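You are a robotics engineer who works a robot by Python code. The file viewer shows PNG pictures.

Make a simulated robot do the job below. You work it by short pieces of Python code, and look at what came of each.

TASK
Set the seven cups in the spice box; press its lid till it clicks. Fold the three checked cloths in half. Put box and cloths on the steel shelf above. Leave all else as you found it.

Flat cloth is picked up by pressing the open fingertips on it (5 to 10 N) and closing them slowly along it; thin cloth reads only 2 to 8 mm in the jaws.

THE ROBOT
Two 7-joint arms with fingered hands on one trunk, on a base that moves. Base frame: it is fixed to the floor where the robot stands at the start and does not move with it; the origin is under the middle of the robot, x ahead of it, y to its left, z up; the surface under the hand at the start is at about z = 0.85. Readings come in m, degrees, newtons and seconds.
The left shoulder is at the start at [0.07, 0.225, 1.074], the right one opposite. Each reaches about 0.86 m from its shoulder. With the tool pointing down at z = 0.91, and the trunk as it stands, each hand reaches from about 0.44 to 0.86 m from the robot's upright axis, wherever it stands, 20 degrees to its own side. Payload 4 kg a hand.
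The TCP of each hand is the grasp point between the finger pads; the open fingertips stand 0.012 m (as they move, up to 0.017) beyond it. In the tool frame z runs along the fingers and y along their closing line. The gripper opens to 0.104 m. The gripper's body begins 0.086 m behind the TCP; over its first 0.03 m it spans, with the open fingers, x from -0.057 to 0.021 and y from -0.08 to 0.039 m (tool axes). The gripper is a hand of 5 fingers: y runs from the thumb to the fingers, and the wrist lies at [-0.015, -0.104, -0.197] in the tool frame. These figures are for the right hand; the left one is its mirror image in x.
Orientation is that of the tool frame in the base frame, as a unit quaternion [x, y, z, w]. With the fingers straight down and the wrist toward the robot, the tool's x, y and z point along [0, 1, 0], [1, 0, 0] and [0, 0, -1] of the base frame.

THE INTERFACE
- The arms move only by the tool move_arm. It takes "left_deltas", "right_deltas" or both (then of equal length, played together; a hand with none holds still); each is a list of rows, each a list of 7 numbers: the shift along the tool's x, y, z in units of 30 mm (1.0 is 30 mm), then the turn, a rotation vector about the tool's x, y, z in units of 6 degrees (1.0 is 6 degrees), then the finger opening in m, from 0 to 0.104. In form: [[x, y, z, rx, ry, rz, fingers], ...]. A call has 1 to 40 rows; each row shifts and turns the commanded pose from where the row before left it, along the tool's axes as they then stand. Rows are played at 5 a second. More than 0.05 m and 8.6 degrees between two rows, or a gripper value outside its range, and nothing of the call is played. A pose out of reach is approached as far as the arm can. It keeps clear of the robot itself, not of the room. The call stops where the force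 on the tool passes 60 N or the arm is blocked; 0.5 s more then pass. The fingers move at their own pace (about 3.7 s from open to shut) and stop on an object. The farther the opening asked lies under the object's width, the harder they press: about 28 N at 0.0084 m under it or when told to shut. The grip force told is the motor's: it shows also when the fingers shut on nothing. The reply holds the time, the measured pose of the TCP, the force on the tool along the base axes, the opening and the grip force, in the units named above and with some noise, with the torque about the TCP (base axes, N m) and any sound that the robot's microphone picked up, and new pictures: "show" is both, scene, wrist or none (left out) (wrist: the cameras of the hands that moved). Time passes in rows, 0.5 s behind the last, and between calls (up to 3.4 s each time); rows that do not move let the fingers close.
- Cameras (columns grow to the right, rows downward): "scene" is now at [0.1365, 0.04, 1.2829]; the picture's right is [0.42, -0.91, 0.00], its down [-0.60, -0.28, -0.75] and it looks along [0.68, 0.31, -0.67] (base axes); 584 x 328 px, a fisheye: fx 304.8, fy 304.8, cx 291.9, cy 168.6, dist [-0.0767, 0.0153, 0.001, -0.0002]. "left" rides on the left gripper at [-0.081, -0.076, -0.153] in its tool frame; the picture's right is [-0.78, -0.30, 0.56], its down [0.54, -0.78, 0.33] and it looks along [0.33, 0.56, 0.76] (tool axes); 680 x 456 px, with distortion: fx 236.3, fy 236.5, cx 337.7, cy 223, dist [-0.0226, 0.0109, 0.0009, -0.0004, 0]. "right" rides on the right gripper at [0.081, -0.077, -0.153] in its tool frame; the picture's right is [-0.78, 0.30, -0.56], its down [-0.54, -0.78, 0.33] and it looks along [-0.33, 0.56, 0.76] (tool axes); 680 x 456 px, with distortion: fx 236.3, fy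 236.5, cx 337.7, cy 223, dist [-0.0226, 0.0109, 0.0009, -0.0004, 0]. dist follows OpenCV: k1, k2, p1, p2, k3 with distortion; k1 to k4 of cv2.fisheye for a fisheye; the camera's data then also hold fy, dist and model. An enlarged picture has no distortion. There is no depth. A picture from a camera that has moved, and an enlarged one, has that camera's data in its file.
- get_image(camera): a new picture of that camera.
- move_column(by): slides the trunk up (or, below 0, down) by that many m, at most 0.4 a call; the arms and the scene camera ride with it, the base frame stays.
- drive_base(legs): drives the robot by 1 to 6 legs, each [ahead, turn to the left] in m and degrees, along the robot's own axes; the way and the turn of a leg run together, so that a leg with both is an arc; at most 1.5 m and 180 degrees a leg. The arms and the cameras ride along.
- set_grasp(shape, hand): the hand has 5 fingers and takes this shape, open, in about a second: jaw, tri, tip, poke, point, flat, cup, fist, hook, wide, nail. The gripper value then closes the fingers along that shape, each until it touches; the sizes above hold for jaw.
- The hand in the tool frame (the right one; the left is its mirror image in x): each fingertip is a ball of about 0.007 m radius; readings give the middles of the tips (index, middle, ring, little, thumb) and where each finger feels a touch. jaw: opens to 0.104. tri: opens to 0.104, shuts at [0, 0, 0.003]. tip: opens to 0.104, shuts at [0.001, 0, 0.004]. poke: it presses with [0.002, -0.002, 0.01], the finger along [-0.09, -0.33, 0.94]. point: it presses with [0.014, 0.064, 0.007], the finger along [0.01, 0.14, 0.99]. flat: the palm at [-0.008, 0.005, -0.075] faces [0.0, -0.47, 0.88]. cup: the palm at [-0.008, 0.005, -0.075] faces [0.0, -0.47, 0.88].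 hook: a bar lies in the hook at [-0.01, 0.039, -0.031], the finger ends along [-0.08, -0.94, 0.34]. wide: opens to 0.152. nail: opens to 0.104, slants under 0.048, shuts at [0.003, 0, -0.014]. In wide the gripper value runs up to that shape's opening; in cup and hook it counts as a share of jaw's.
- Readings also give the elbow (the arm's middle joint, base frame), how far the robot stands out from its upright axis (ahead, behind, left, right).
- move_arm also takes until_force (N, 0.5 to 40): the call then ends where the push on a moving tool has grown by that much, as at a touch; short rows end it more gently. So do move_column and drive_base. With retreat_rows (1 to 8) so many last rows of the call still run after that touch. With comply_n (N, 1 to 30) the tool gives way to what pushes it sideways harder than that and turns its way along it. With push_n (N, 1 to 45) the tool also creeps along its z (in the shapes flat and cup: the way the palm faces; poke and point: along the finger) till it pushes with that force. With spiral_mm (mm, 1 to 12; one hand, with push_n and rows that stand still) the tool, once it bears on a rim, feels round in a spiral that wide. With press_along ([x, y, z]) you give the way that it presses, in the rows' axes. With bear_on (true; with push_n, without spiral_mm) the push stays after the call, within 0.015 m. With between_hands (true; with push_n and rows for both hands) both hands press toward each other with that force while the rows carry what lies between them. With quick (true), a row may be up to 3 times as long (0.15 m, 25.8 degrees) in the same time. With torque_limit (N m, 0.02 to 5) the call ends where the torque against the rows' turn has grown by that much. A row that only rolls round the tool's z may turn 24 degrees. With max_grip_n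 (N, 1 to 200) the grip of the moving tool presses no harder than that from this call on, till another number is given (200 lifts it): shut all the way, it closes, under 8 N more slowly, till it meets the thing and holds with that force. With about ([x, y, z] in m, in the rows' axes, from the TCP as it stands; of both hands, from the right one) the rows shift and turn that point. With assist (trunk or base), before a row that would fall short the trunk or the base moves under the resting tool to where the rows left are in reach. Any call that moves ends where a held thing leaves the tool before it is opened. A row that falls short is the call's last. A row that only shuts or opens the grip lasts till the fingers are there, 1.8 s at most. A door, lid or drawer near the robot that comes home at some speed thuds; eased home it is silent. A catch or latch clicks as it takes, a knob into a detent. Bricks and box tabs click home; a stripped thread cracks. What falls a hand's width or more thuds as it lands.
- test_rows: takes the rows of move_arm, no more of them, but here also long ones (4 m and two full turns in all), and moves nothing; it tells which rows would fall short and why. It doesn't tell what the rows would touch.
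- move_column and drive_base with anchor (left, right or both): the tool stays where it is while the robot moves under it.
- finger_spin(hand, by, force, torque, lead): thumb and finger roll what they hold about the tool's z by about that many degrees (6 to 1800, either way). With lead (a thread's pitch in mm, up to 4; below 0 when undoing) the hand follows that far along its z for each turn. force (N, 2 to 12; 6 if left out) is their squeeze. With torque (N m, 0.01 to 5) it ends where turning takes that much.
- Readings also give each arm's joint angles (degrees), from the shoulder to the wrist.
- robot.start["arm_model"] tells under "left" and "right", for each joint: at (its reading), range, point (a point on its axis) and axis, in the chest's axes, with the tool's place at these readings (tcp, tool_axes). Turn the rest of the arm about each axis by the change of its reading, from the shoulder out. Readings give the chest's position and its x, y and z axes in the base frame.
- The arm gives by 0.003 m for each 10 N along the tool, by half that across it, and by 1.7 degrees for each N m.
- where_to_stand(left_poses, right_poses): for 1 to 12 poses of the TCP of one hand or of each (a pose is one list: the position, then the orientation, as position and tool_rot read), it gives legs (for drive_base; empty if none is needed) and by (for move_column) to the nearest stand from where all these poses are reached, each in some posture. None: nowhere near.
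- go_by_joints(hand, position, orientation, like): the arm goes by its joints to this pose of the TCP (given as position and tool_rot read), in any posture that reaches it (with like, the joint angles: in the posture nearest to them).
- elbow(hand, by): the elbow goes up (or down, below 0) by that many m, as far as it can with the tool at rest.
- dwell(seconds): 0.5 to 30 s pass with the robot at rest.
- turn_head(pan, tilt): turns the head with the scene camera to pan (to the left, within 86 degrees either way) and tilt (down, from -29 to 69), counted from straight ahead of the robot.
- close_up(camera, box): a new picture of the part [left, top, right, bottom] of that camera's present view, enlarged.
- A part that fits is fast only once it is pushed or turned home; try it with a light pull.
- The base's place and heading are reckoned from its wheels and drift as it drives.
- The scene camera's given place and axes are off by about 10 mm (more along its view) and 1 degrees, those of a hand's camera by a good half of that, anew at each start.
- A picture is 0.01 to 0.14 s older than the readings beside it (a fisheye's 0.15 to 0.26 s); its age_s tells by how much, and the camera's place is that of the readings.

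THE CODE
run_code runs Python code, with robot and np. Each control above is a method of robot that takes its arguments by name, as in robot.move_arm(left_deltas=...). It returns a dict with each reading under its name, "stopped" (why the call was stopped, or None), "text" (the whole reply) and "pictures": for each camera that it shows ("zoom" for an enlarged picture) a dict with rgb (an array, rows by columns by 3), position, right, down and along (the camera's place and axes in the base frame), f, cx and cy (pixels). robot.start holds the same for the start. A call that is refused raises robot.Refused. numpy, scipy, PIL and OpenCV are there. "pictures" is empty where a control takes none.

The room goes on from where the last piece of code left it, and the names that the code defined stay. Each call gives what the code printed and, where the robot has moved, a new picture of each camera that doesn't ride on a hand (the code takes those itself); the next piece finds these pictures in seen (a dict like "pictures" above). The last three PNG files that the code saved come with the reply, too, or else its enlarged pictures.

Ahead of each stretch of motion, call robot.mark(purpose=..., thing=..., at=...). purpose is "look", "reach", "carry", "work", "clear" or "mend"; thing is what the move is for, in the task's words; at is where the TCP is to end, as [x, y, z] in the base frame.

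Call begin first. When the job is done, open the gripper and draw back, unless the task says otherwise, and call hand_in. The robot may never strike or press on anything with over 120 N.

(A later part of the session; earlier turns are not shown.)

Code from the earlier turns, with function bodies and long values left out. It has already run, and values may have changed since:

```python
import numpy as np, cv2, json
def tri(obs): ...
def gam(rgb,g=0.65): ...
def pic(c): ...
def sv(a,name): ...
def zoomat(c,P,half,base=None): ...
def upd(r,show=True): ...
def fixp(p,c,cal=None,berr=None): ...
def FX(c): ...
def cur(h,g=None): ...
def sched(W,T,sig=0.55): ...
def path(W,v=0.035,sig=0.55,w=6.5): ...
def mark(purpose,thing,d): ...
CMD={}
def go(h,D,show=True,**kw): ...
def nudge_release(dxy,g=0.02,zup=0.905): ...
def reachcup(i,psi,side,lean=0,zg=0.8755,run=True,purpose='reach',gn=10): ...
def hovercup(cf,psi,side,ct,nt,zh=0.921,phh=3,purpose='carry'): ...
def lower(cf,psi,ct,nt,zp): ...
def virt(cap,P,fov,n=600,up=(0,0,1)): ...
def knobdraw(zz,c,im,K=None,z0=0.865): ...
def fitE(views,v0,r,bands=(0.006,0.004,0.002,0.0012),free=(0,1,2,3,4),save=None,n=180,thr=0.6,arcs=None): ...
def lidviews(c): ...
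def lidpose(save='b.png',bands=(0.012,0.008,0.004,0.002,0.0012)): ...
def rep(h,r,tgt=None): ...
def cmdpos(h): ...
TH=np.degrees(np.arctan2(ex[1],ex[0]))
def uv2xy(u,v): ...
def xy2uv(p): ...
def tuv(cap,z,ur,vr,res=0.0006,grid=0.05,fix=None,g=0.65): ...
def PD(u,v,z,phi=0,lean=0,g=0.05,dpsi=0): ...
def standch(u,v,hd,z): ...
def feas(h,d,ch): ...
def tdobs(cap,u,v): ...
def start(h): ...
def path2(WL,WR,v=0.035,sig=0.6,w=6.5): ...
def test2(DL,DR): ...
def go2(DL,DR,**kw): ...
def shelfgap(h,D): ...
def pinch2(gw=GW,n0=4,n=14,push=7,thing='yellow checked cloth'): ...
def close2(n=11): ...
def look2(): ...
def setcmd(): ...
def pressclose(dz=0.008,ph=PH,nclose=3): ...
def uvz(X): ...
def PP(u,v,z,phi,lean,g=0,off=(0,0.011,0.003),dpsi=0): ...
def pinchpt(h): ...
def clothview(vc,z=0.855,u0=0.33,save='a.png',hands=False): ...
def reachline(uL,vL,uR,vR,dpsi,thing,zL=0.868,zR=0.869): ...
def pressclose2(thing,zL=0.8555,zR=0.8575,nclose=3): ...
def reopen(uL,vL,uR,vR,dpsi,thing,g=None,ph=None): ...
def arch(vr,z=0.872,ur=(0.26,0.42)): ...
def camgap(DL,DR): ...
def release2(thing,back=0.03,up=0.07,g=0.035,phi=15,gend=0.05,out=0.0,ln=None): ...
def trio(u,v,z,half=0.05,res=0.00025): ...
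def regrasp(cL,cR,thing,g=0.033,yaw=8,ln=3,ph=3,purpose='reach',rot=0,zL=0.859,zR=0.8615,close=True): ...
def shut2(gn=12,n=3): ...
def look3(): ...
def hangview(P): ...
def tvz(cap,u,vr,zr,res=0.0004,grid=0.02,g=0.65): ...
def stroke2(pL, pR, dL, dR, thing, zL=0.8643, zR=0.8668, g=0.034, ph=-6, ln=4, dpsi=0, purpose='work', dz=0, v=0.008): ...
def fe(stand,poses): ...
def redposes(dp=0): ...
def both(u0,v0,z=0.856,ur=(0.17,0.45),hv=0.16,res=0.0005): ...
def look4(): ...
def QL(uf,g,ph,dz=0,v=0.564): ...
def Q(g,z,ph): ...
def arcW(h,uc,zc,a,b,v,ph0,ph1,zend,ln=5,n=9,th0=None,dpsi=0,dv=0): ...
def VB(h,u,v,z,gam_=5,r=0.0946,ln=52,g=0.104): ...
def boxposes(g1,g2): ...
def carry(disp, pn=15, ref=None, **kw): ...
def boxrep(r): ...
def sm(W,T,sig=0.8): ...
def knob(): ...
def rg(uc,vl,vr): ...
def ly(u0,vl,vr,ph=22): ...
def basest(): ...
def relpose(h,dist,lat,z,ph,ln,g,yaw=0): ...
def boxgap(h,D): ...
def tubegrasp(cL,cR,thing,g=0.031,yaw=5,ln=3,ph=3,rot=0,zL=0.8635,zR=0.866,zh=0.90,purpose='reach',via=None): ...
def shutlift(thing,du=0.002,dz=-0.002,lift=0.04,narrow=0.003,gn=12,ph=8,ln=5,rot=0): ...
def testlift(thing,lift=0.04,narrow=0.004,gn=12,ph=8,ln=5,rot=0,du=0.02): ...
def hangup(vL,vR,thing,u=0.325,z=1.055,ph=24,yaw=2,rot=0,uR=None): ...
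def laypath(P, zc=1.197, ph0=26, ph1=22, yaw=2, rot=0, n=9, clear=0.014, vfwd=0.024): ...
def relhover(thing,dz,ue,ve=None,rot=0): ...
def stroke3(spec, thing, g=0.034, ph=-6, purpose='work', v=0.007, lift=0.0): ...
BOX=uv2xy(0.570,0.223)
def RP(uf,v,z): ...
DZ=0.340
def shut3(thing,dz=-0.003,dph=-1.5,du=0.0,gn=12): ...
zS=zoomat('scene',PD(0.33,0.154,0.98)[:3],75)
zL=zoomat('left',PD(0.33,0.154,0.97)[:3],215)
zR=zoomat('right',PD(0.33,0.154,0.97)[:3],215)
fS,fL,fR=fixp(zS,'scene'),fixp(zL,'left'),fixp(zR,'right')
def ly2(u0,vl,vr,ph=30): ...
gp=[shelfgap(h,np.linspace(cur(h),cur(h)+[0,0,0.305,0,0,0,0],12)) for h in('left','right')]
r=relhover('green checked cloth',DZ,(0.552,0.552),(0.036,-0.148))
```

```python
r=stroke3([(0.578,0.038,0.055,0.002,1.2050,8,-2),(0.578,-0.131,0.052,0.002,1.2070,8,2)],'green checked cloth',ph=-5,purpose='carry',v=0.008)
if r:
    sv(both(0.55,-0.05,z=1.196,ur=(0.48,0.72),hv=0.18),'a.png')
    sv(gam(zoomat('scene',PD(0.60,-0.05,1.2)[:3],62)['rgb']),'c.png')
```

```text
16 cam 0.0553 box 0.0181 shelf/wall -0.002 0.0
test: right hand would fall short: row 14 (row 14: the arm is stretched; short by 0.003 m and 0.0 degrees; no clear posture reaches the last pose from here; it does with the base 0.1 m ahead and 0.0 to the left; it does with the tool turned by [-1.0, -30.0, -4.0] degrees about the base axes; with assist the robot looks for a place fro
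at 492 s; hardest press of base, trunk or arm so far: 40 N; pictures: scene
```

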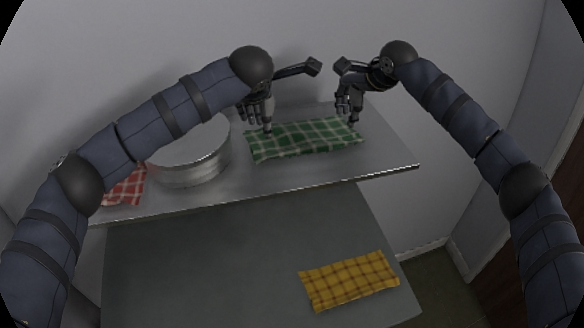

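```python
r=stroke3([(0.580,0.038,0.055,0.002,1.2032,8,-3),(0.580,-0.131,0.052,0.002,1.2050,8,0)],'green checked cloth',g=0.026,ph=1,purpose='carry',v=0.008)
if r:
    sv(both(0.55,-0.05,z=1.196,ur=(0.48,0.72),hv=0.18),'a.png')
    sv(gam(zoomat('scene',PD(0.60,-0.05,1.2)[:3],62)['rgb']),'c.png')
```

```text
15 cam 0.0553 box 0.0178 shelf/wall -0.0013 0.0005
test: every row is in reach
left uvz [0.6103 0.0423 1.2048] [-5.9  1.1 -8. ] err [-0.6  1.1  1.6] w 0.0262 g 0.1 F [-2.2, 1.2, -0.2] el [0.31 0.33 1.36] q [ 77.  12. -70.  57.  43. -69.  59.]
right uvz [ 0.6074 -0.1278  1.2062] [-2.8  1.2  8.2] err [-0.6  1.2  1.2] w 0.0276 g 0.1 F [-0.3, 0.0, 2.8] el [ 0.19 -0.18  1.38] q [ 79.   8. -60.  33.  64. -57.   8.]
t 495.2 stop: None ['hardest press of base, trunk or arm so far: 40 N', 'stops so far: 3, the hardest at 78 N']
at 495 s; hardest press of base, trunk or arm so far: 40 N; pictures: scene, a.png, c.png
```

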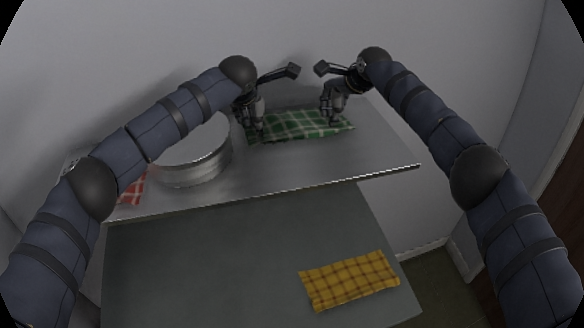

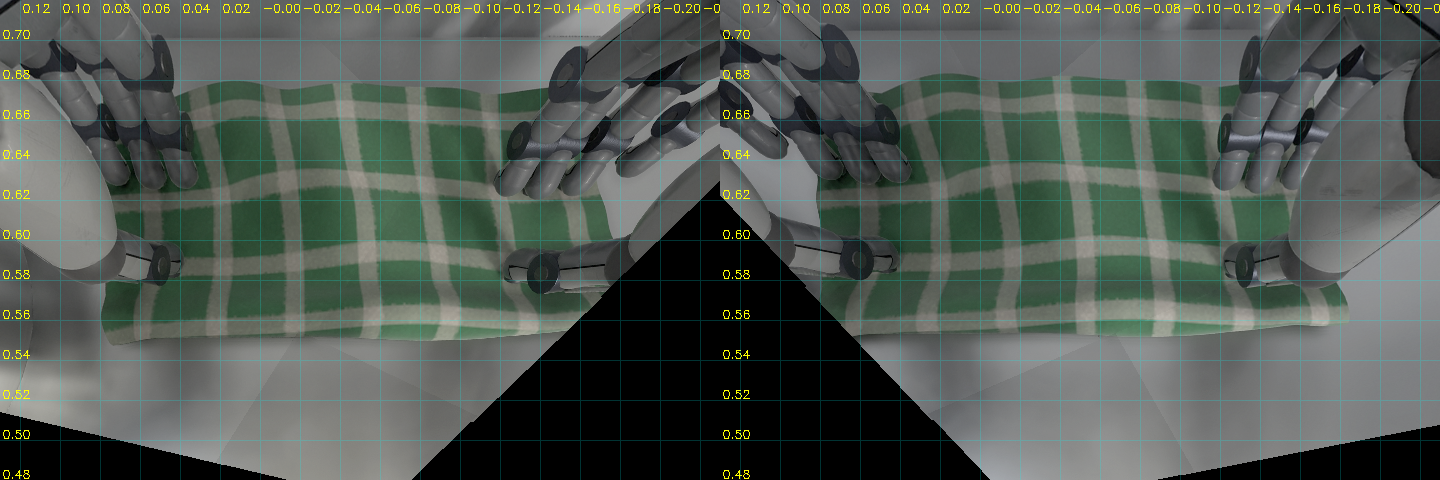

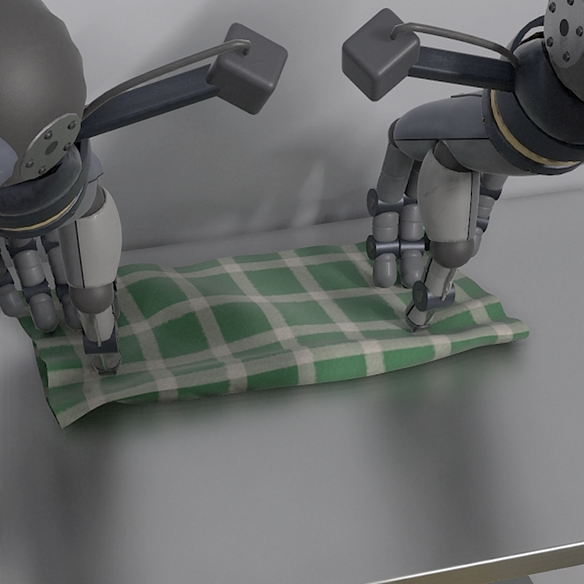

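```python
def yp(): return [('stroke',PD(0.37,-0.035,0.866,-4,-4,0,-3),PD(0.37,-0.235,0.866,-4,4,0,-3)),('grasp',PD(0.285,-0.03,0.86,5,-3,0,-8),PD(0.28,-0.238,0.86,5,3,0,2)),('hang',PD(0.33,-0.03,1.06,22,-5,0,-2),PD(0.33,-0.238,1.06,22,5,0,2))]
for st in[(-0.24,0.19,-22,1.13),(-0.22,0.185,-22,1.13),(-0.22,0.185,-19,1.13)]:
    print(st);fe(st,yp())
for st in[(-0.135,0.15,-19,1.43)]:
    print(st);fe(st,ly2(0.575,-0.05,-0.25,26)[:2])
```

```text
(-0.24, 0.19, -22, 1.13)
  stroke l q=[ 83.  13. -90.  75.  51. -79.  87.] e=0.0 m=36 el=[0.23 0.3  1.09] | r q=[ 82.  27. -86.  57.  81. -53.  13.] e=0.0 m=50 el=[-0.03 -0.28  1.09]
  grasp l q=[ 83.  15. -97.  98.  40. -87. 102.] e=0.0 m=28 el=[0.23 0.31 1.09] | r q=[ 80.  49. -90.  90.  70. -42.  25.] e=0.0 m=54 el=[-0.14 -0.35  1.09]
  hang l q=[  55.  -11.  -35.   98.  -22. -109.   43.] e=0.0 m=6 el=[0.14 0.2  0.96] | r q=[ 78.  46. -59.  89.  69. -54.  18.] e=0.0 m=55 el=[-0.12 -0.34  1.09]
(-0.22, 0.185, -22, 1.13)
  stroke l q=[ 83.  15. -91.  81.  51. -81.  90.] e=0.0 m=34 el=[0.25 0.31 1.09] | r q=[ 82.  31. -86.  65.  78. -54.  18.] e=0.0 m=54 el=[-0.03 -0.3   1.09]
  grasp l q=[ 83.  15. -97. 101.  40. -90. 105.] e=0.0 m=25 el=[0.25 0.31 1.09] | r q=[ 79.  52. -90.  95.  67. -43.  28.] e=0.0 m=49 el=[-0.13 -0.36  1.09]
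  hang l q=[  82.   11.  -68.  102.   21. -113.   83.] e=0.0 m=2 el=[0.25 0.28 1.09] | r q=[ 77.  49. -59.  94.  69. -54.  20.] e=0.0 m=50 el=[-0.12 -0.35  1.09]
(-0.22, 0.185, -19, 1.13)
  stroke l q=[ 83.  10. -91.  77.  51. -80.  88.] e=0.0 m=33 el=[0.24 0.31 1.09] | r q=[ 81.  37. -86.  69.  77. -54.  20.] e=0.0 m=60 el=[-0.03 -0.31  1.09]
  grasp l q=[ 83.  11. -97.  99.  40. -88. 104.] e=0.0 m=27 el=[0.24 0.31 1.09] | r q=[ 78.  57. -88.  98.  66. -43.  29.] e=0.0 m=46 el=[-0.13 -0.36  1.09]
  hang l q=[  55.  -14.  -38.   99.  -23. -110.   44.] e=0.0 m=5 el=[0.15 0.2  0.96] | r q=[ 76.  54. -58.  97.  69. -54.  22.] e=0.0 m=47 el=[-0.12 -0.36  1.09]
(-0.135, 0.15, -19, 1.43)
  land l q=[ 82.  12. -72.  76.  18. -82.  75.] e=0.0 m=33 el=[0.33 0.28 1.39] | r q=[ 81.  28. -63.  59.  69. -41.   7.] e=0.0 m=51 el=[ 0.1  -0.31  1.39]
  end l q=[ 83.  14. -96.  99.  24. -94. 105.] e=0.0 m=21 el=[0.33 0.29 1.39] | r q=[ 79.  53. -88.  95.  52. -29.  42.] e=0.0 m=49 el=[-0.02 -0.39  1.39]
at 495 s; hardest press of base, trunk or arm so far: 40 N; pictures: none, as the robot has not moved
```

```python
setcmd();aL,aR=start('left'),start('right');uL,vL=xy2uv(aL);uR,vR=xy2uv(aR)
W=[[aL,PD(uL-0.006,vL,1.245,4,-8,0.03,-4),PD(uL-0.07,vL-0.003,1.275,8,-7,0.034,-7),relpose('left',0.575,0.03,1.27,10,5,0.034,2)],
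   [aR,PD(uR-0.006,vR-0.004,1.247,4,8,0.03,-1),PD(uR-0.08,vR-0.015,1.275,8,7,0.034,-3),relpose('right',0.56,-0.19,1.27,10,5,0.034,8)]]
DL,DR=path2(*W,[0.015,0.028,0.032],sig=0.7)
print(len(DL),camgap(DL,DR),shelfgap('left',DL[2:]),shelfgap('right',DR[2:]),boxgap('left',DL),boxgap('right',DR))
if test2(DL,DR) and camgap(DL,DR)>0.05:
    mark('clear','green checked cloth',DR[-1]);r=go2(DL,DR)
    robot.mark(purpose='reach',thing='yellow checked cloth',at=[float(x) for x in PD(0.28,-0.03,0.86)[:3]])
    r=upd(robot.drive_base(legs=[[-0.115,-8.3]]),False);CMD.clear();setcmd();print(r['stopped'],basest())
    gp=[shelfgap(h,np.linspace(cur(h),cur(h)-[0,0,0.30,0,0,0,0],12)) for h in('left','right')];print(gp,[uvz(np.array(r[h+'_elbow'])) for h in('left','right')])
    if r['stopped'] is None and min(gp)>0.025:
        r=upd(robot.move_column(by=-0.29),False);CMD.clear();setcmd();boxrep(r)
        cs=clothview(-0.135,z=0.856,u0=0.31)
        sv(both(0.3,-0.135,z=0.858,ur=(0.22,0.44),hv=0.17),'c.png')
```

```text
15 0.0571 0.0091 0.0105 0.0274 0.1908
test: every row is in reach
left uvz [0.4361 0.0509 1.2698] [-14.7   9.8  -5.1] err [ 0.8  0.4 -0.2] w 0.0331 g 0.1 F [-0.7, -0.9, -0.5] el [0.31 0.41 1.37] q [ 77.  26. -73. 109.  37. -91.  78.]
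right uvz [ 0.369  -0.1585  1.2695] [-8.7  9.8  4.9] err [ 0.7  1.1 -0.5] w 0.0343 g 0.2 F [0.1, 0.4, 1.4] el [ 0.01 -0.37  1.36] q [ 67.  55. -59. 118.  50. -72.  53.]
t 498.5 stop: None ['hardest press of base, trunk or arm so far: 40 N', 'stops so far: 3, the hardest at 78 N']
None (array([-0.24386787,  0.19901015]), np.float64(-22.64925273721606))
[0.0539, 0.1604] [array([0.2358, 0.3786, 1.369 ]), array([-0.1861, -0.352 ,  1.36  ])]
left [0.3029 0.0034 0.9806] [-23.2   9.8  -5.1] w 0.0331 g 0.0 F [-1.4, 0.1, -0.5] T [-0.02, -0.12, 0.14] el [0.24 0.38 1.08] [ 77.  26. -73. 109.  37. -91.  78.]
    [[-0.0065, 0.0232, 0.0043], [0.0115, 0.0231, 0.0041], [0.0284, 0.024, -0.0005], [0.0438, 0.0261, -0.0115], [-0.0001, -0.025, 0.0022]]
right [ 0.2063 -0.194   0.9808] [-17.3   9.9   4.9] w 0.0343 g 0.1 F [0.2, -0.4, 0.2] T [0.12, 0.03, -0.08] el [-0.19 -0.35  1.07] [ 67.  55. -60. 118.  51. -72.  53.]
    [[0.0053, 0.0238, 0.0037], [-0.0112, 0.0244, 0.0039], [-0.0273, 0.0248, -0.0001], [-0.0425, 0.0254, -0.0114], [0.0005, -0.0238, 0.0033]]
mid [ 0.2546 -0.0953  0.9807] sep 0.2198 t 504.7 stop: None ['hardest press of base, trunk or arm so far: 40 N', 'stops so far: 3, the hardest at 78 N']
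at 505 s; hardest press of base, trunk or arm so far: 40 N; pictures: scene, a.png, c.png
```

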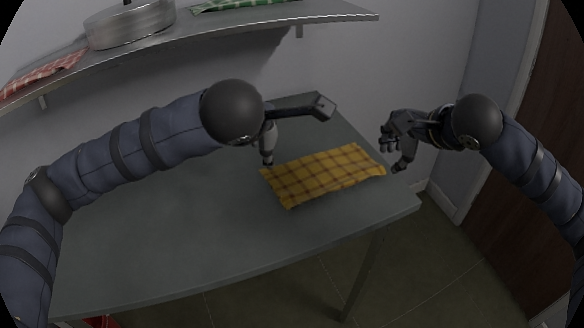

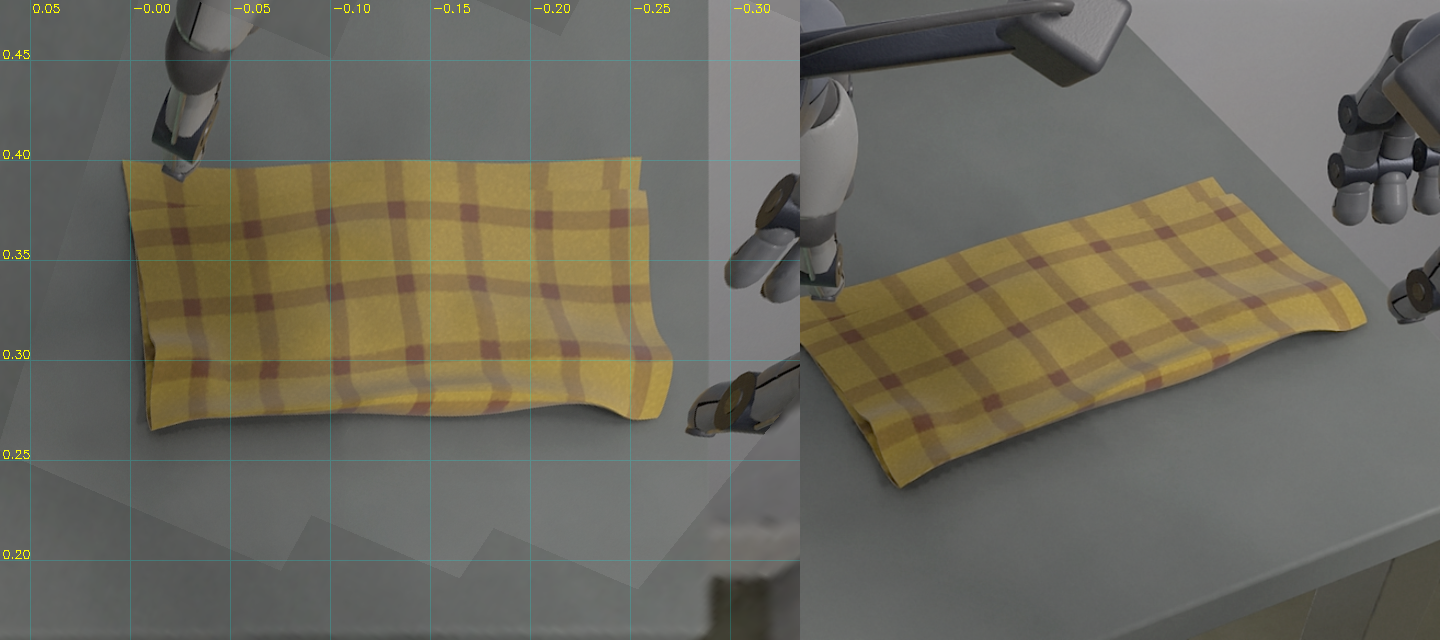

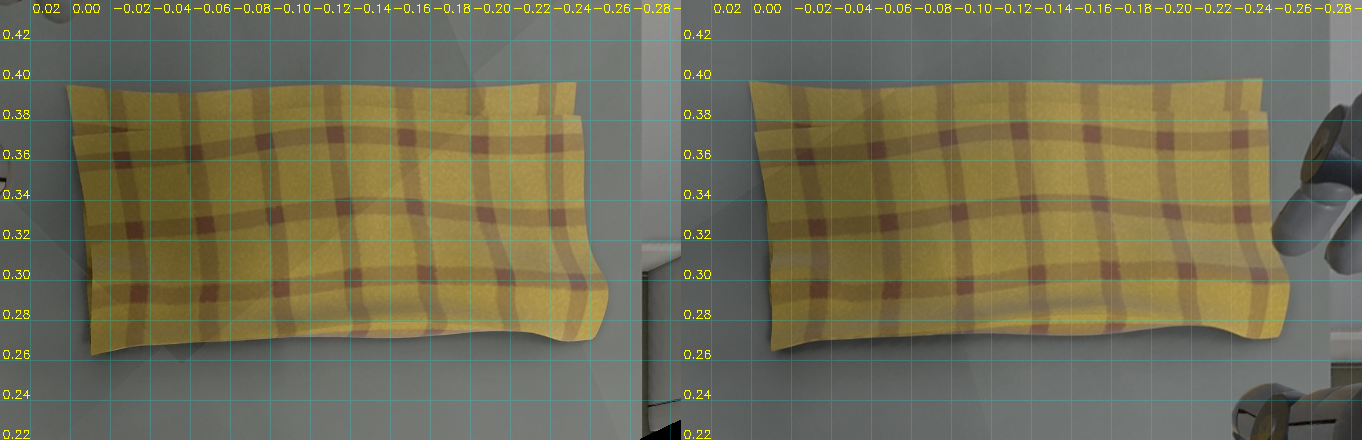

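```python
r=stroke3([(0.352,-0.029,0.046,0.0,0.8645,4,-3),(0.360,-0.224,0.036,0.002,0.8668,4,-1)],'yellow checked cloth',purpose='work')
if r:
    cs=clothview(-0.135,z=0.856,u0=0.33)
    sv(both(0.3,-0.135,z=0.868,ur=(0.24,0.45),hv=0.17),'c.png')
```

```text
21 cam 0.0558 box 0.2304 shelf/wall 0.1063 0.1079
test: every row is in reach
left uvz [ 0.3732 -0.0272  0.866 ] [-5.9 -5.8 -4.2] err [-0.8  0.6  1.5] w 0.0336 g 0.0 F [-4.5, 1.0, 4.9] el [0.22 0.31 1.04] q [ 72.  13. -73.  74.  40. -86.  78.]
right uvz [ 0.3718 -0.2214  0.8683] [-3.9 -5.8  3.9] err [-0.2  0.2  1.5] w 0.0346 g 0.2 F [-1.6, -1.2, 4.1] el [-0.02 -0.25  1.06] q [ 73.  21. -64.  52.  66. -63.   6.]
t 509.1 stop: None ['hardest press of base, trunk or arm so far: 40 N', 'stops so far: 3, the hardest at 78 N']
at 509 s; hardest press of base, trunk or arm so far: 40 N; pictures: scene, a.png, c.png
```

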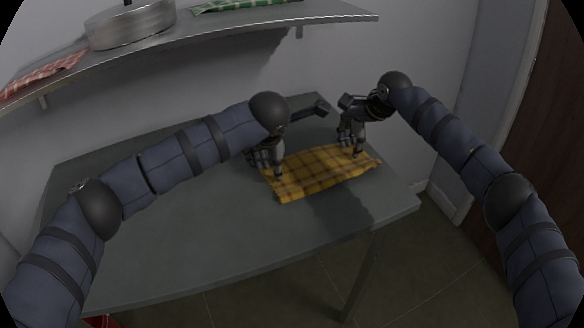

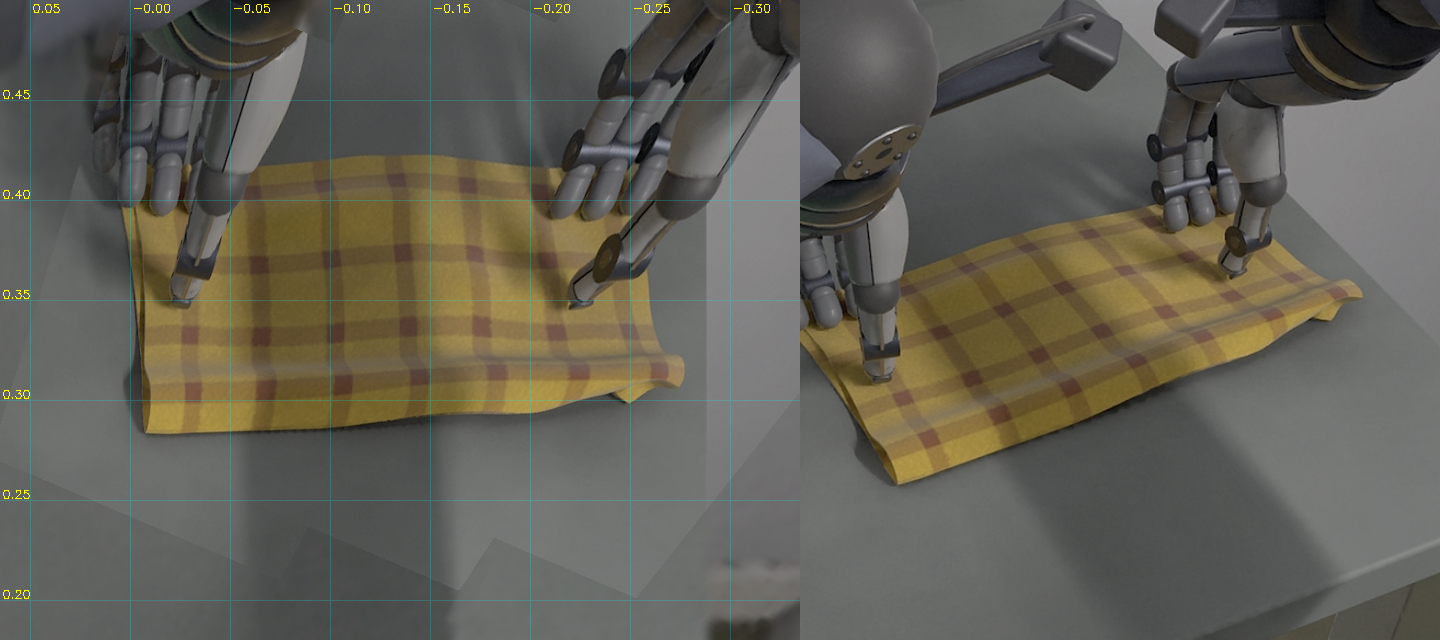

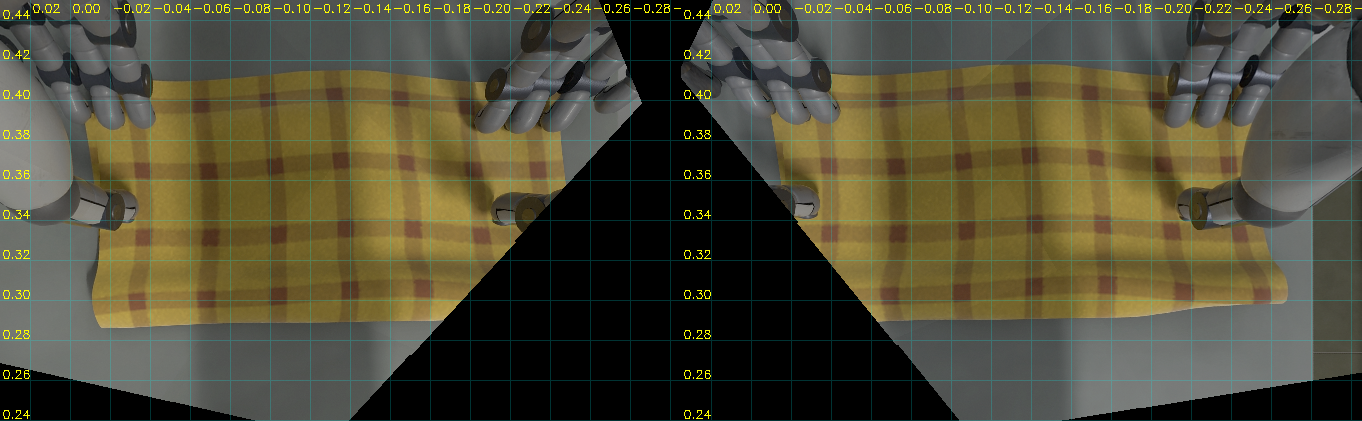

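```python
via=[]
for h,s in(('left',1),('right',-1)):
    a=start(h);u,v=xy2uv(a);via.append(PD(u-0.003,v,0.903,-3,-s*4,0.031,a[3]-TH))
r=tubegrasp((0.2955,-0.034),(0.3045,-0.231),'yellow checked cloth',rot=1.5,ph=6,zL=0.8635,zR=0.866,zh=0.891,via=via)
if r: look4()
```

```text
12 0.102 0.1047 0.0558
test: every row is in reach
left uvz [ 0.2952 -0.0339  0.8641] [-6.7  6.1 -3.1] err [-0.3  0.1  0.6] w 0.0312 g 0.0 F [-1.5, -0.1, 4.1] el [0.21 0.31 1.03] q [ 69.  12. -81.  93.  26. -96.  94.]
right uvz [ 0.3045 -0.2314  0.8661] [3.5 6.  3.1] err [-0.  -0.4  0.1] w 0.0312 g 0.0 F [0.4, -0.4, 3.4] el [-0.12 -0.32  1.03] q [ 62.  41. -62.  81.  67. -52.   7.]
t 511.8 stop: None ['left_touch: [-, -, -, -, [-0.0046, -0.0249, 0.0122]]', 'right_touch: [-, -, -, -, [0.0038, -0.0253, 0.0115]]', 'hardest press of base, trunk or arm so far: 40 N', 'stops so far: 3, the hardest at 78 N']
at 512 s; hardest press of base, trunk or arm so far: 40 N; pictures: scene, b.png, c.png
```

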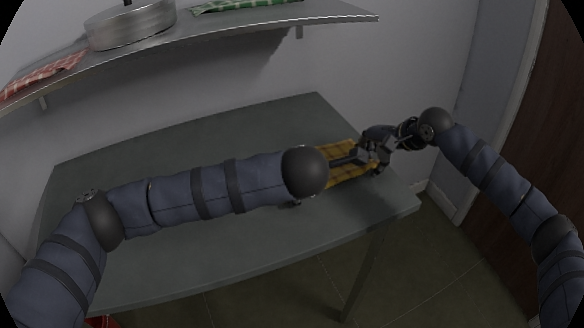

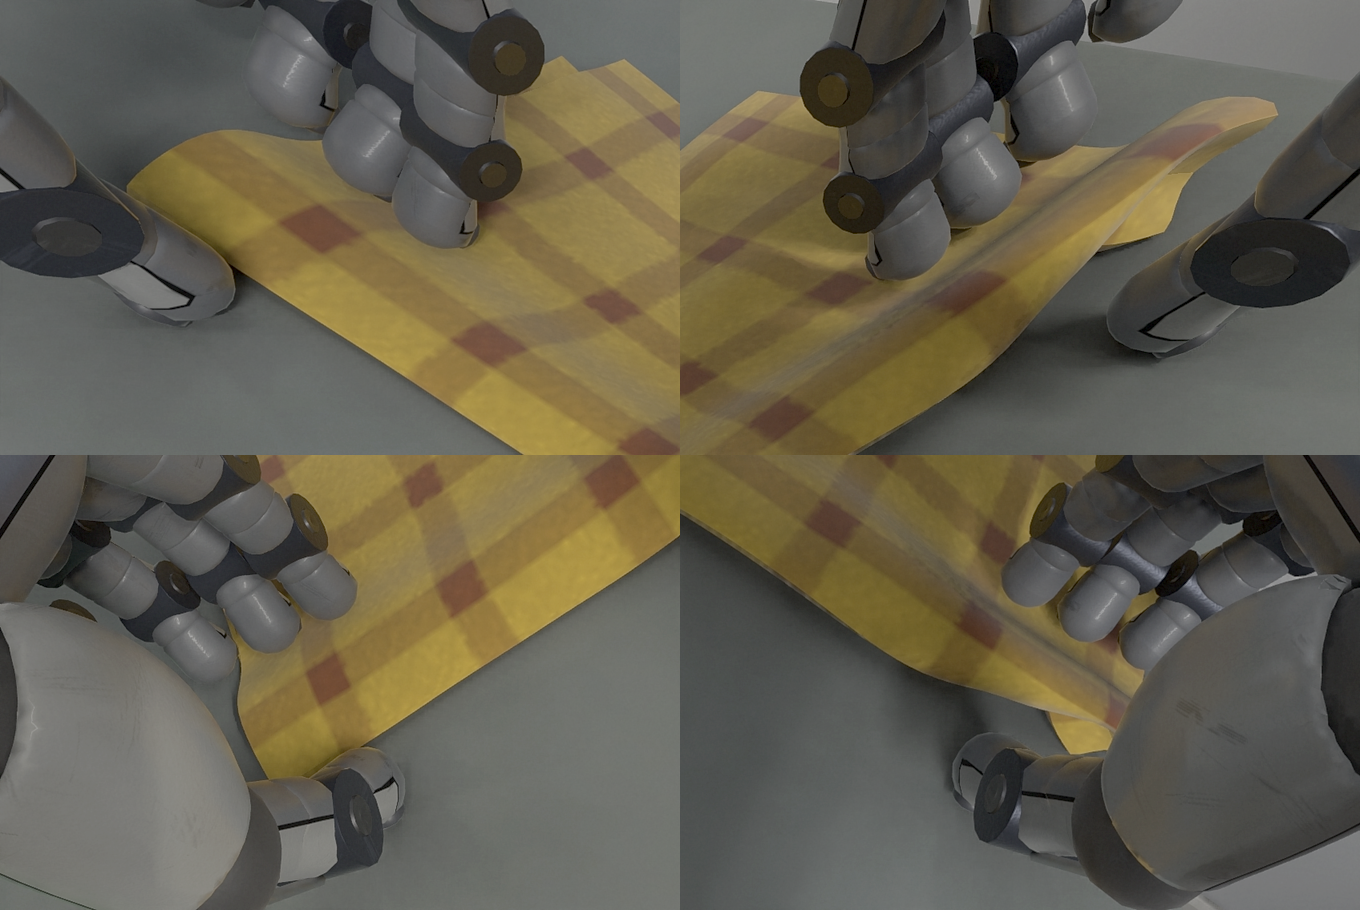

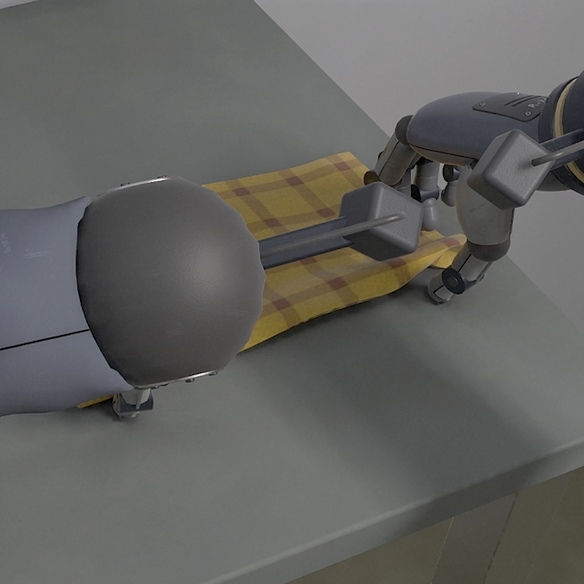

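```python
r,d=shut3('yellow checked cloth',du=0.001)
if not r['stopped'] and min(d)>0.0125: r=testlift('yellow checked cloth',narrow=0.0,rot=0.5,du=0.015)
look4()
```

```text
left uvz [ 0.2978 -0.0343  0.8631] [-6.7  4.9 -3.3] err [ 1.2 -0.4  2.6] w 0.0 g 11.9 F [-0.1, -1.6, 5.8] el [0.21 0.31 1.03] q [ 69.  12. -80.  92.  27. -95.  93.]
right uvz [ 0.3062 -0.2297  0.8662] [3.6 4.9 2.8] err [0.8 1.2 3.2] w 0.0 g 11.7 F [1.2, 0.8, 7.0] el [-0.12 -0.31  1.03] q [ 63.  40. -62.  80.  67. -54.   6.]
t 514.3 stop: None ['hardest press of base, trunk or arm so far: 40 N', 'stops so far: 3, the hardest at 78 N']
index-thumb [0.0087 0.0159] [[-0.0066, 0.0021, 0.004], [0.0112, 0.0016, 0.0039], [0.0279, -0.0009, 0.0003], [0.0422, 0.0016, -0.0121], [0.0008, -0.002, 0.0019]] [[0.0059, 0.0048, 0.0034], [-0.0122, 0.0063, 0.0045], [-0.0286, 0.0004, -0.0002], [-0.0427, 0.0024, -0.0124], [-0.001, -0.0095, 0.0044]]
at 514 s; hardest press of base, trunk or arm so far: 40 N; pictures: scene, b.png, c.png
```

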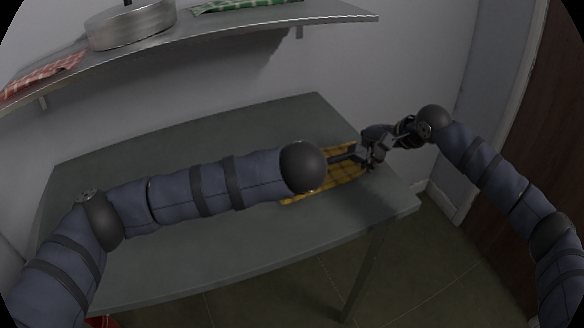

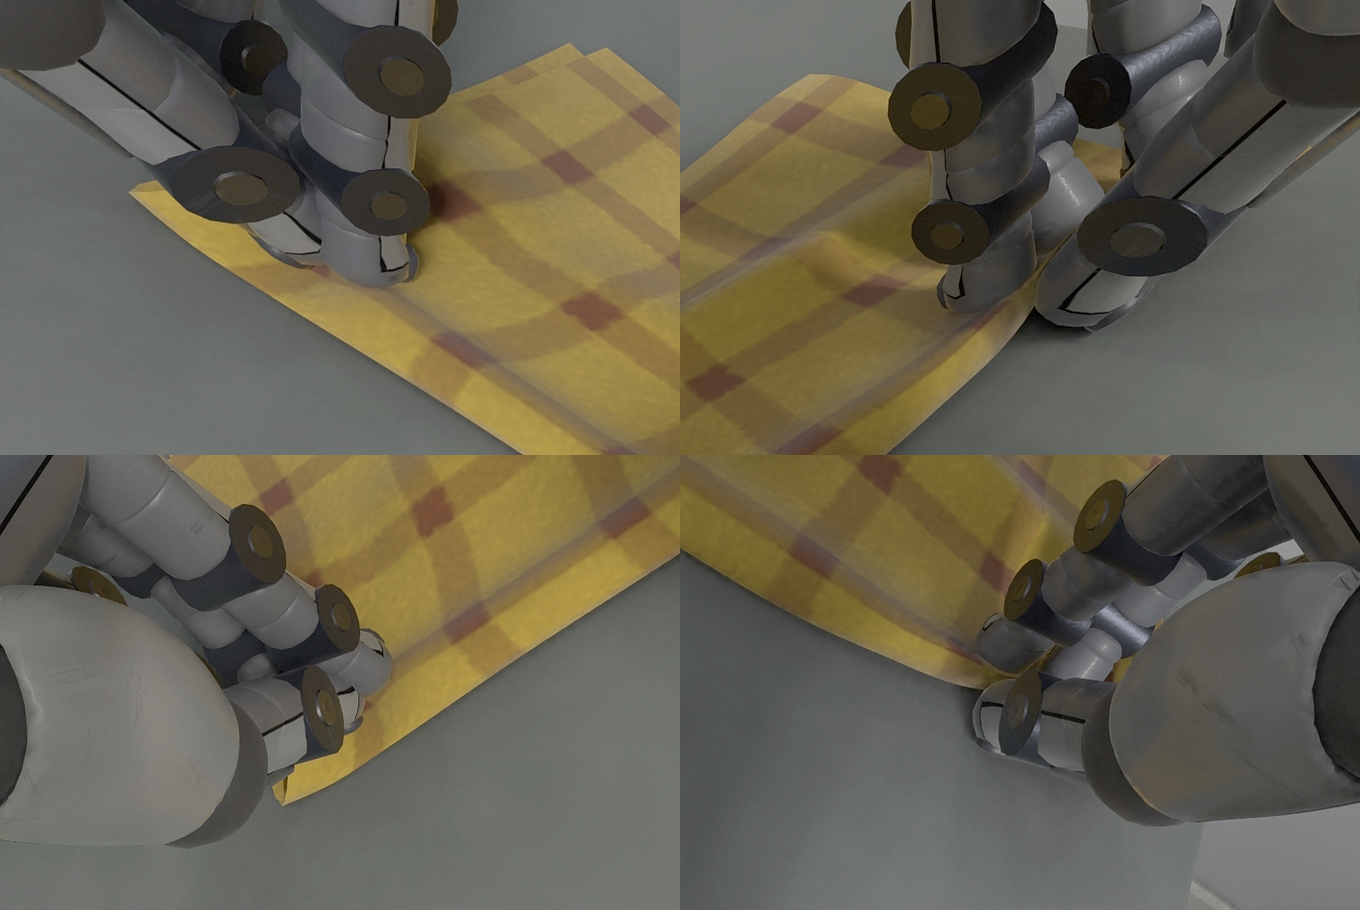

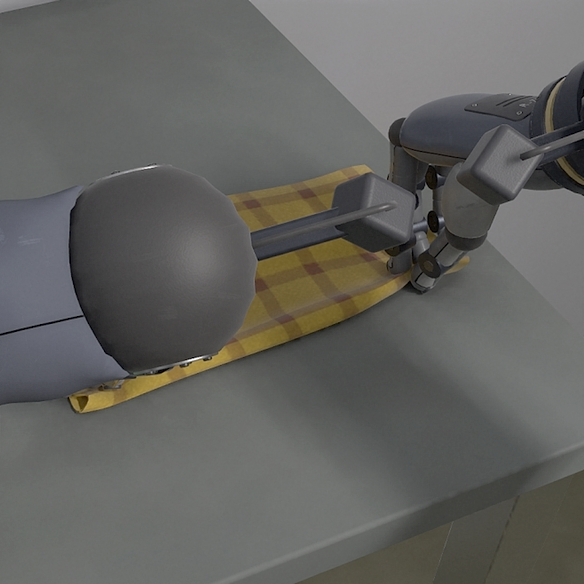

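```python
a=start('left');u,v=xy2uv(a)
def LP(uf,v,z,g=0.034): return PD(uf-0.024,v,z,-6,-4,g,-3)
m=a.copy();m[2]=0.872;m[6]=0.02
W=[a,m,PD(u+0.01,v,0.89,0,-4,0.034,-3),LP(0.372,-0.029,0.888),LP(0.372,-0.029,0.8725),LP(0.372,-0.029,0.8645),LP(0.372,-0.029,0.8645),LP(0.401,-0.029,0.8645)]
D=sched(W,[1.5,2,2,1.3,1.6,1,3.5],0.5)
print(len(D),camgap(D,[start('right')]*len(D)),shelfgap('left',D))
mark('mend','yellow checked cloth',D[-1]);r=go('left',D,max_grip_n=12)
print(r['right_fingertips'])
P=PD(0.30,-0.035,0.865)[:3]
sv(np.hstack([gam(zoomat('scene',P,26)['rgb'])[60:510],gam(zoomat('right',P,100)['rgb'])[:450]]),'a.png')
sv(both(0.3,-0.135,z=0.868,ur=(0.24,0.45),hv=0.17),'c.png')
```

```text
16 0.0675 0.1042
left t 517.9 stop: None at [ 0.374  -0.0485  0.8657] [-6.4 -5.9 -4.2] err [-1.  -0.1  1.2] w 0.0329 g 0.0 F [-4.1, -0.9, 3.4] el [0.234, 0.293, 1.043]
    hardest press of base, trunk or arm so far: 40 N
    stops so far: 3, the hardest at 78 N
[[0.0059, 0.0048, 0.0034], [-0.0122, 0.0063, 0.0045], [-0.0286, 0.0004, -0.0002], [-0.0427, 0.0024, -0.0124], [-0.001, -0.0095, 0.0044]]
at 518 s; hardest press of base, trunk or arm so far: 40 N; pictures: scene, a.png, c.png
```

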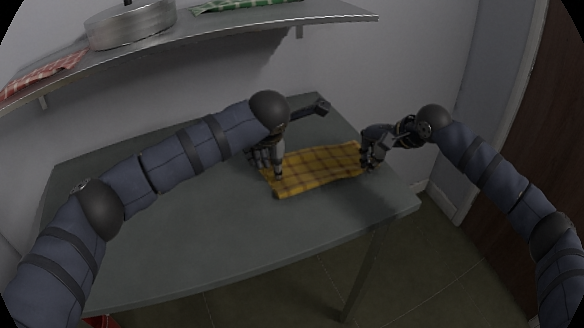

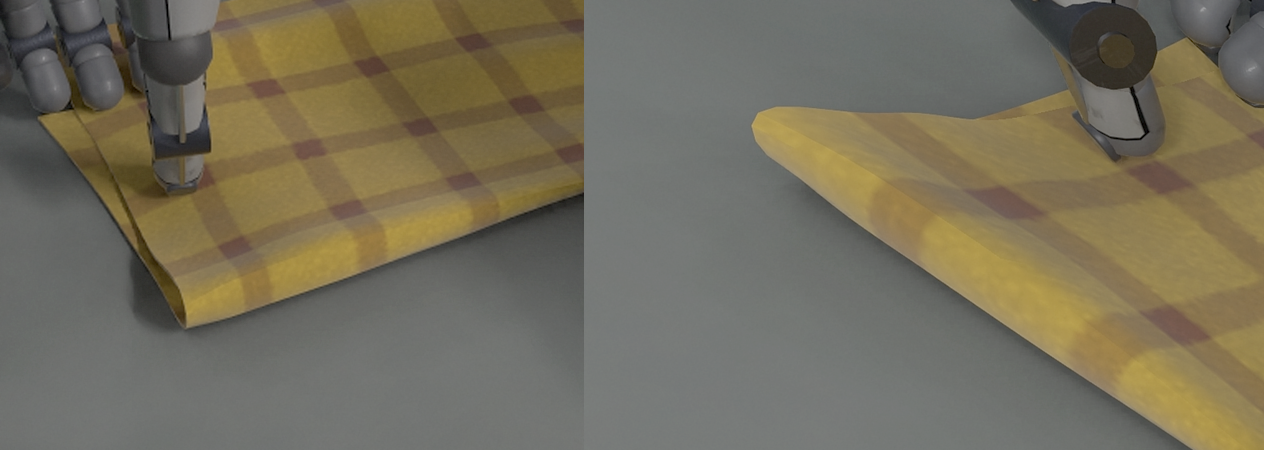

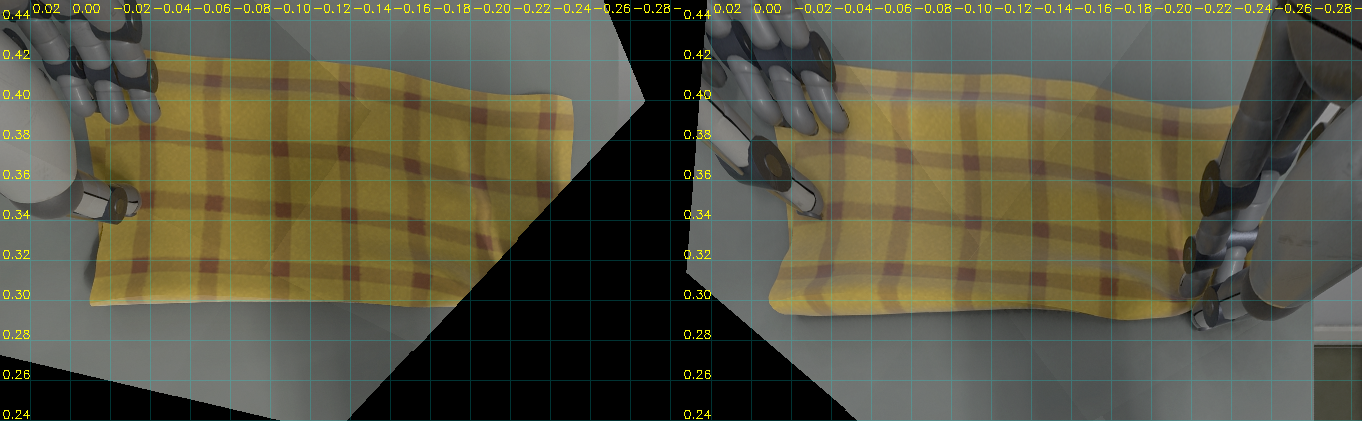

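```python
a=start('left');u,v=xy2uv(a);c=(0.307,-0.036);dp=-4
W=[a,PD(u-0.003,v,0.902,-3,-4,0.031,-3),PD(*c,0.902,7,-3,0.031,dp),PD(*c,0.88,6,-3,0.031,dp),PD(*c,0.8635,6,-3,0.031,dp)]
D=path(W,[0.03,0.028,0.014,0.006],0.6);b=PD(*c,0.8605,4.5,-3,0.031,dp);cl=b.copy();cl[6]=0
D=np.vstack([D,b,b,cl,cl,cl]);print(camgap(D,[start('right')]*len(D)))
mark('mend','yellow checked cloth',D[-1]);r=go('left',D,max_grip_n=12)
d=[float(np.linalg.norm(np.array(r[h+'_fingertips'][0])-np.array(r[h+'_fingertips'][4]))) for h in('left','right')];print(d,r['left_fingertips'])
if not r['stopped'] and min(d)>0.0125: r=testlift('yellow checked cloth',narrow=0.0,rot=0,du=0.015)
look4()
```

```text
0.0664
left t 523.1 stop: None at [ 0.3056 -0.0512  0.8642] [-7.   4.7 -3.1] err [0.9 0.6 3.7] w 0.0 g 12.4 F [-1.5, 0.5, 8.4] el [0.23, 0.295, 1.031]
    hardest press of base, trunk or arm so far: 40 N
    stops so far: 3, the hardest at 78 N
[0.014623269128344728, 0.01590911688309568] [[-0.0042, 0.002, 0.0048], [0.011, 0.0016, 0.005], [0.0283, -0.0011, 0.0006], [0.043, 0.0025, -0.0114], [0.0006, -0.0118, 0.0042]]
0.0664
test: every row is in reach
left uvz [ 0.3226 -0.0358  0.8997] [-5.9  7.8 -5. ] err [ 0.6  0.1 -0.8] w 0.0 g 10.6 F [-1.9, 0.8, -1.1] el [0.22 0.31 1.05] q [ 73.  14. -79.  92.  28. -95.  92.]
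right uvz [ 0.321  -0.2316  0.9021] [-0.1  8.   5.1] err [ 0.5 -0.6 -0.9] w 0.0 g 11.5 F [-0.9, -0.5, 0.6] el [-0.11 -0.31  1.04] q [ 65.  40. -60.  81.  66. -54.  11.]
t 525.0 stop: None ['hardest press of base, trunk or arm so far: 40 N', 'stops so far: 3, the hardest at 78 N']
[[-0.0042, 0.002, 0.0048], [0.0112, 0.0011, 0.0035], [0.0283, -0.0011, 0.0006], [0.043, 0.0025, -0.0114], [0.0005, -0.0109, 0.004]] [[0.0059, 0.0048, 0.0034], [-0.0122, 0.0063, 0.0045], [-0.0286, 0.0004, -0.0002], [-0.0427, 0.0024, -0.0124], [-0.001, -0.0095, 0.0044]]
at 526 s; hardest press of base, trunk or arm so far: 40 N; pictures: scene, b.png, c.png
```

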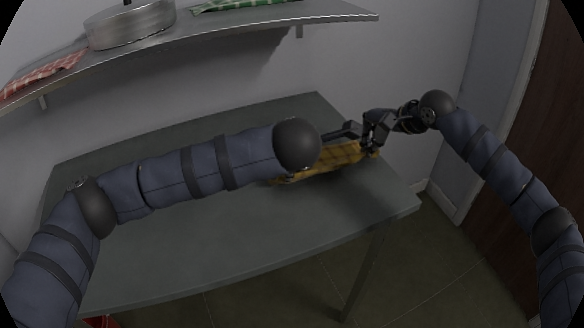

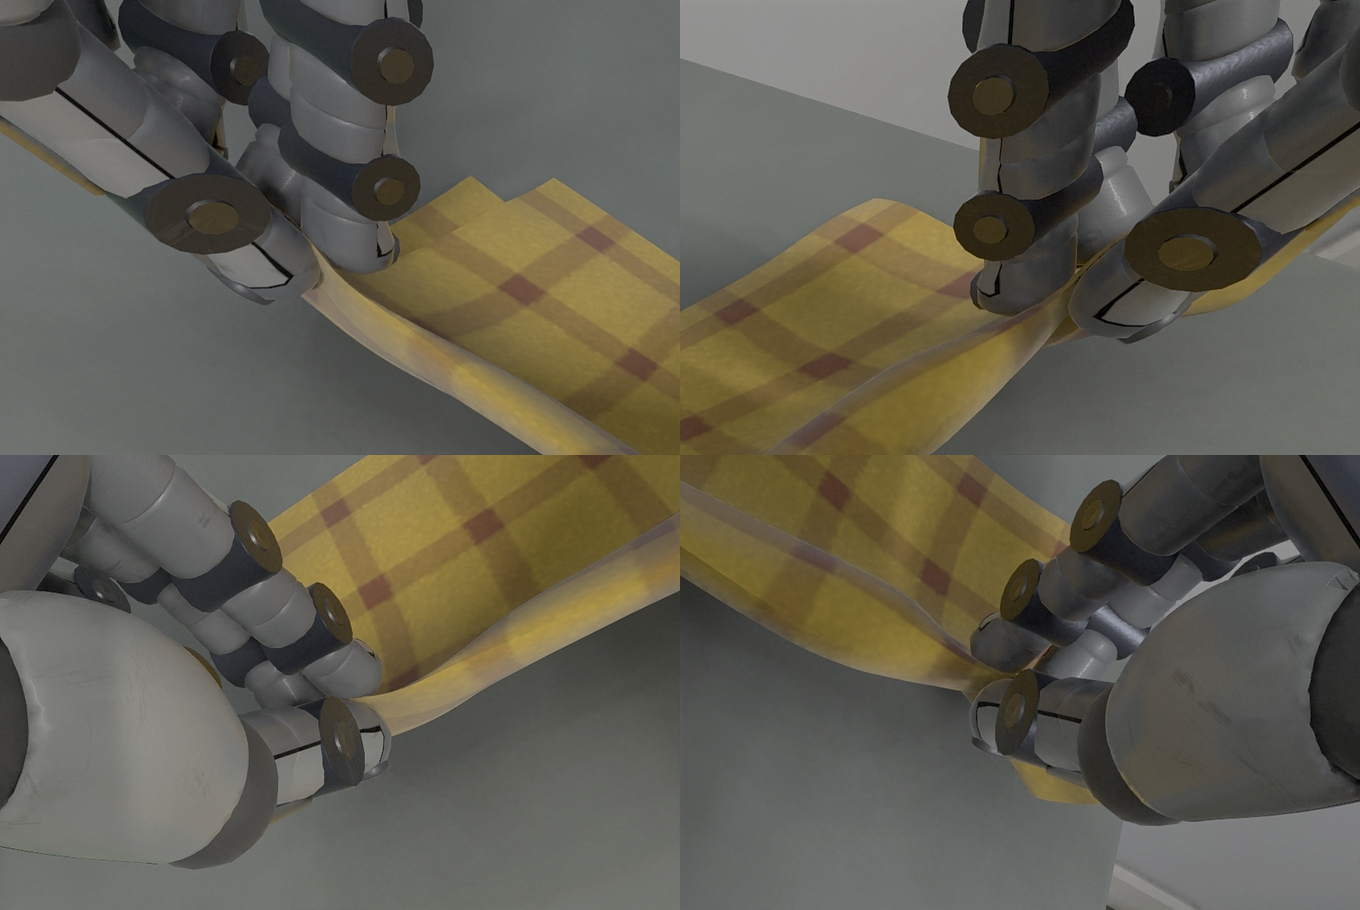

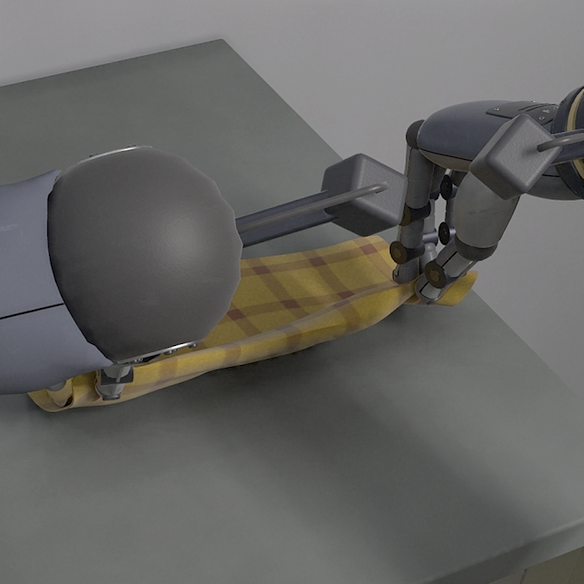

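```python
r=hangup(-0.0345,-0.2325,'yellow checked cloth',u=0.335,z=1.052,ph=22,yaw=4)
if r:
    print(r['trunk travel left (down, up)'])
    zS=zoomat('scene',PD(0.335,-0.134,0.975)[:3],72);sv(gam(zS['rgb']),'a.png')
    zL=zoomat('left',PD(0.335,-0.134,0.96)[:3],215);zR=zoomat('right',PD(0.335,-0.134,0.96)[:3],215)
    sv(np.hstack([gam(zL['rgb'])[:450],gam(zR['rgb'])[:450]]),'b.png')
```

```text
14 0.0698 0.0698 0.0708
test: every row is in reach
left uvz [ 0.3355 -0.035   1.0509] [-6.8 22.  -5.2] err [ 0.5 -0.5 -1.1] w 0.0 g 11.7 F [-1.3, 0.2, -1.5] el [0.23 0.3  1.12] q [  85.   13.  -75.   98.   26. -103.   87.]
right uvz [ 0.3352 -0.2322  1.0508] [ 0.7 21.7  5.3] err [ 0.2  0.3 -1.2] w 0.0 g 12.1 F [-0.2, 0.1, 0.3] el [-0.12 -0.33  1.08] q [ 73.  42. -54.  86.  69. -54.  12.]
t 529.1 stop: None ['hardest press of base, trunk or arm so far: 40 N', 'stops so far: 3, the hardest at 78 N']
[-0.636, 0.304]
at 529 s; hardest press of base, trunk or arm so far: 40 N; pictures: scene, a.png, b.png
```

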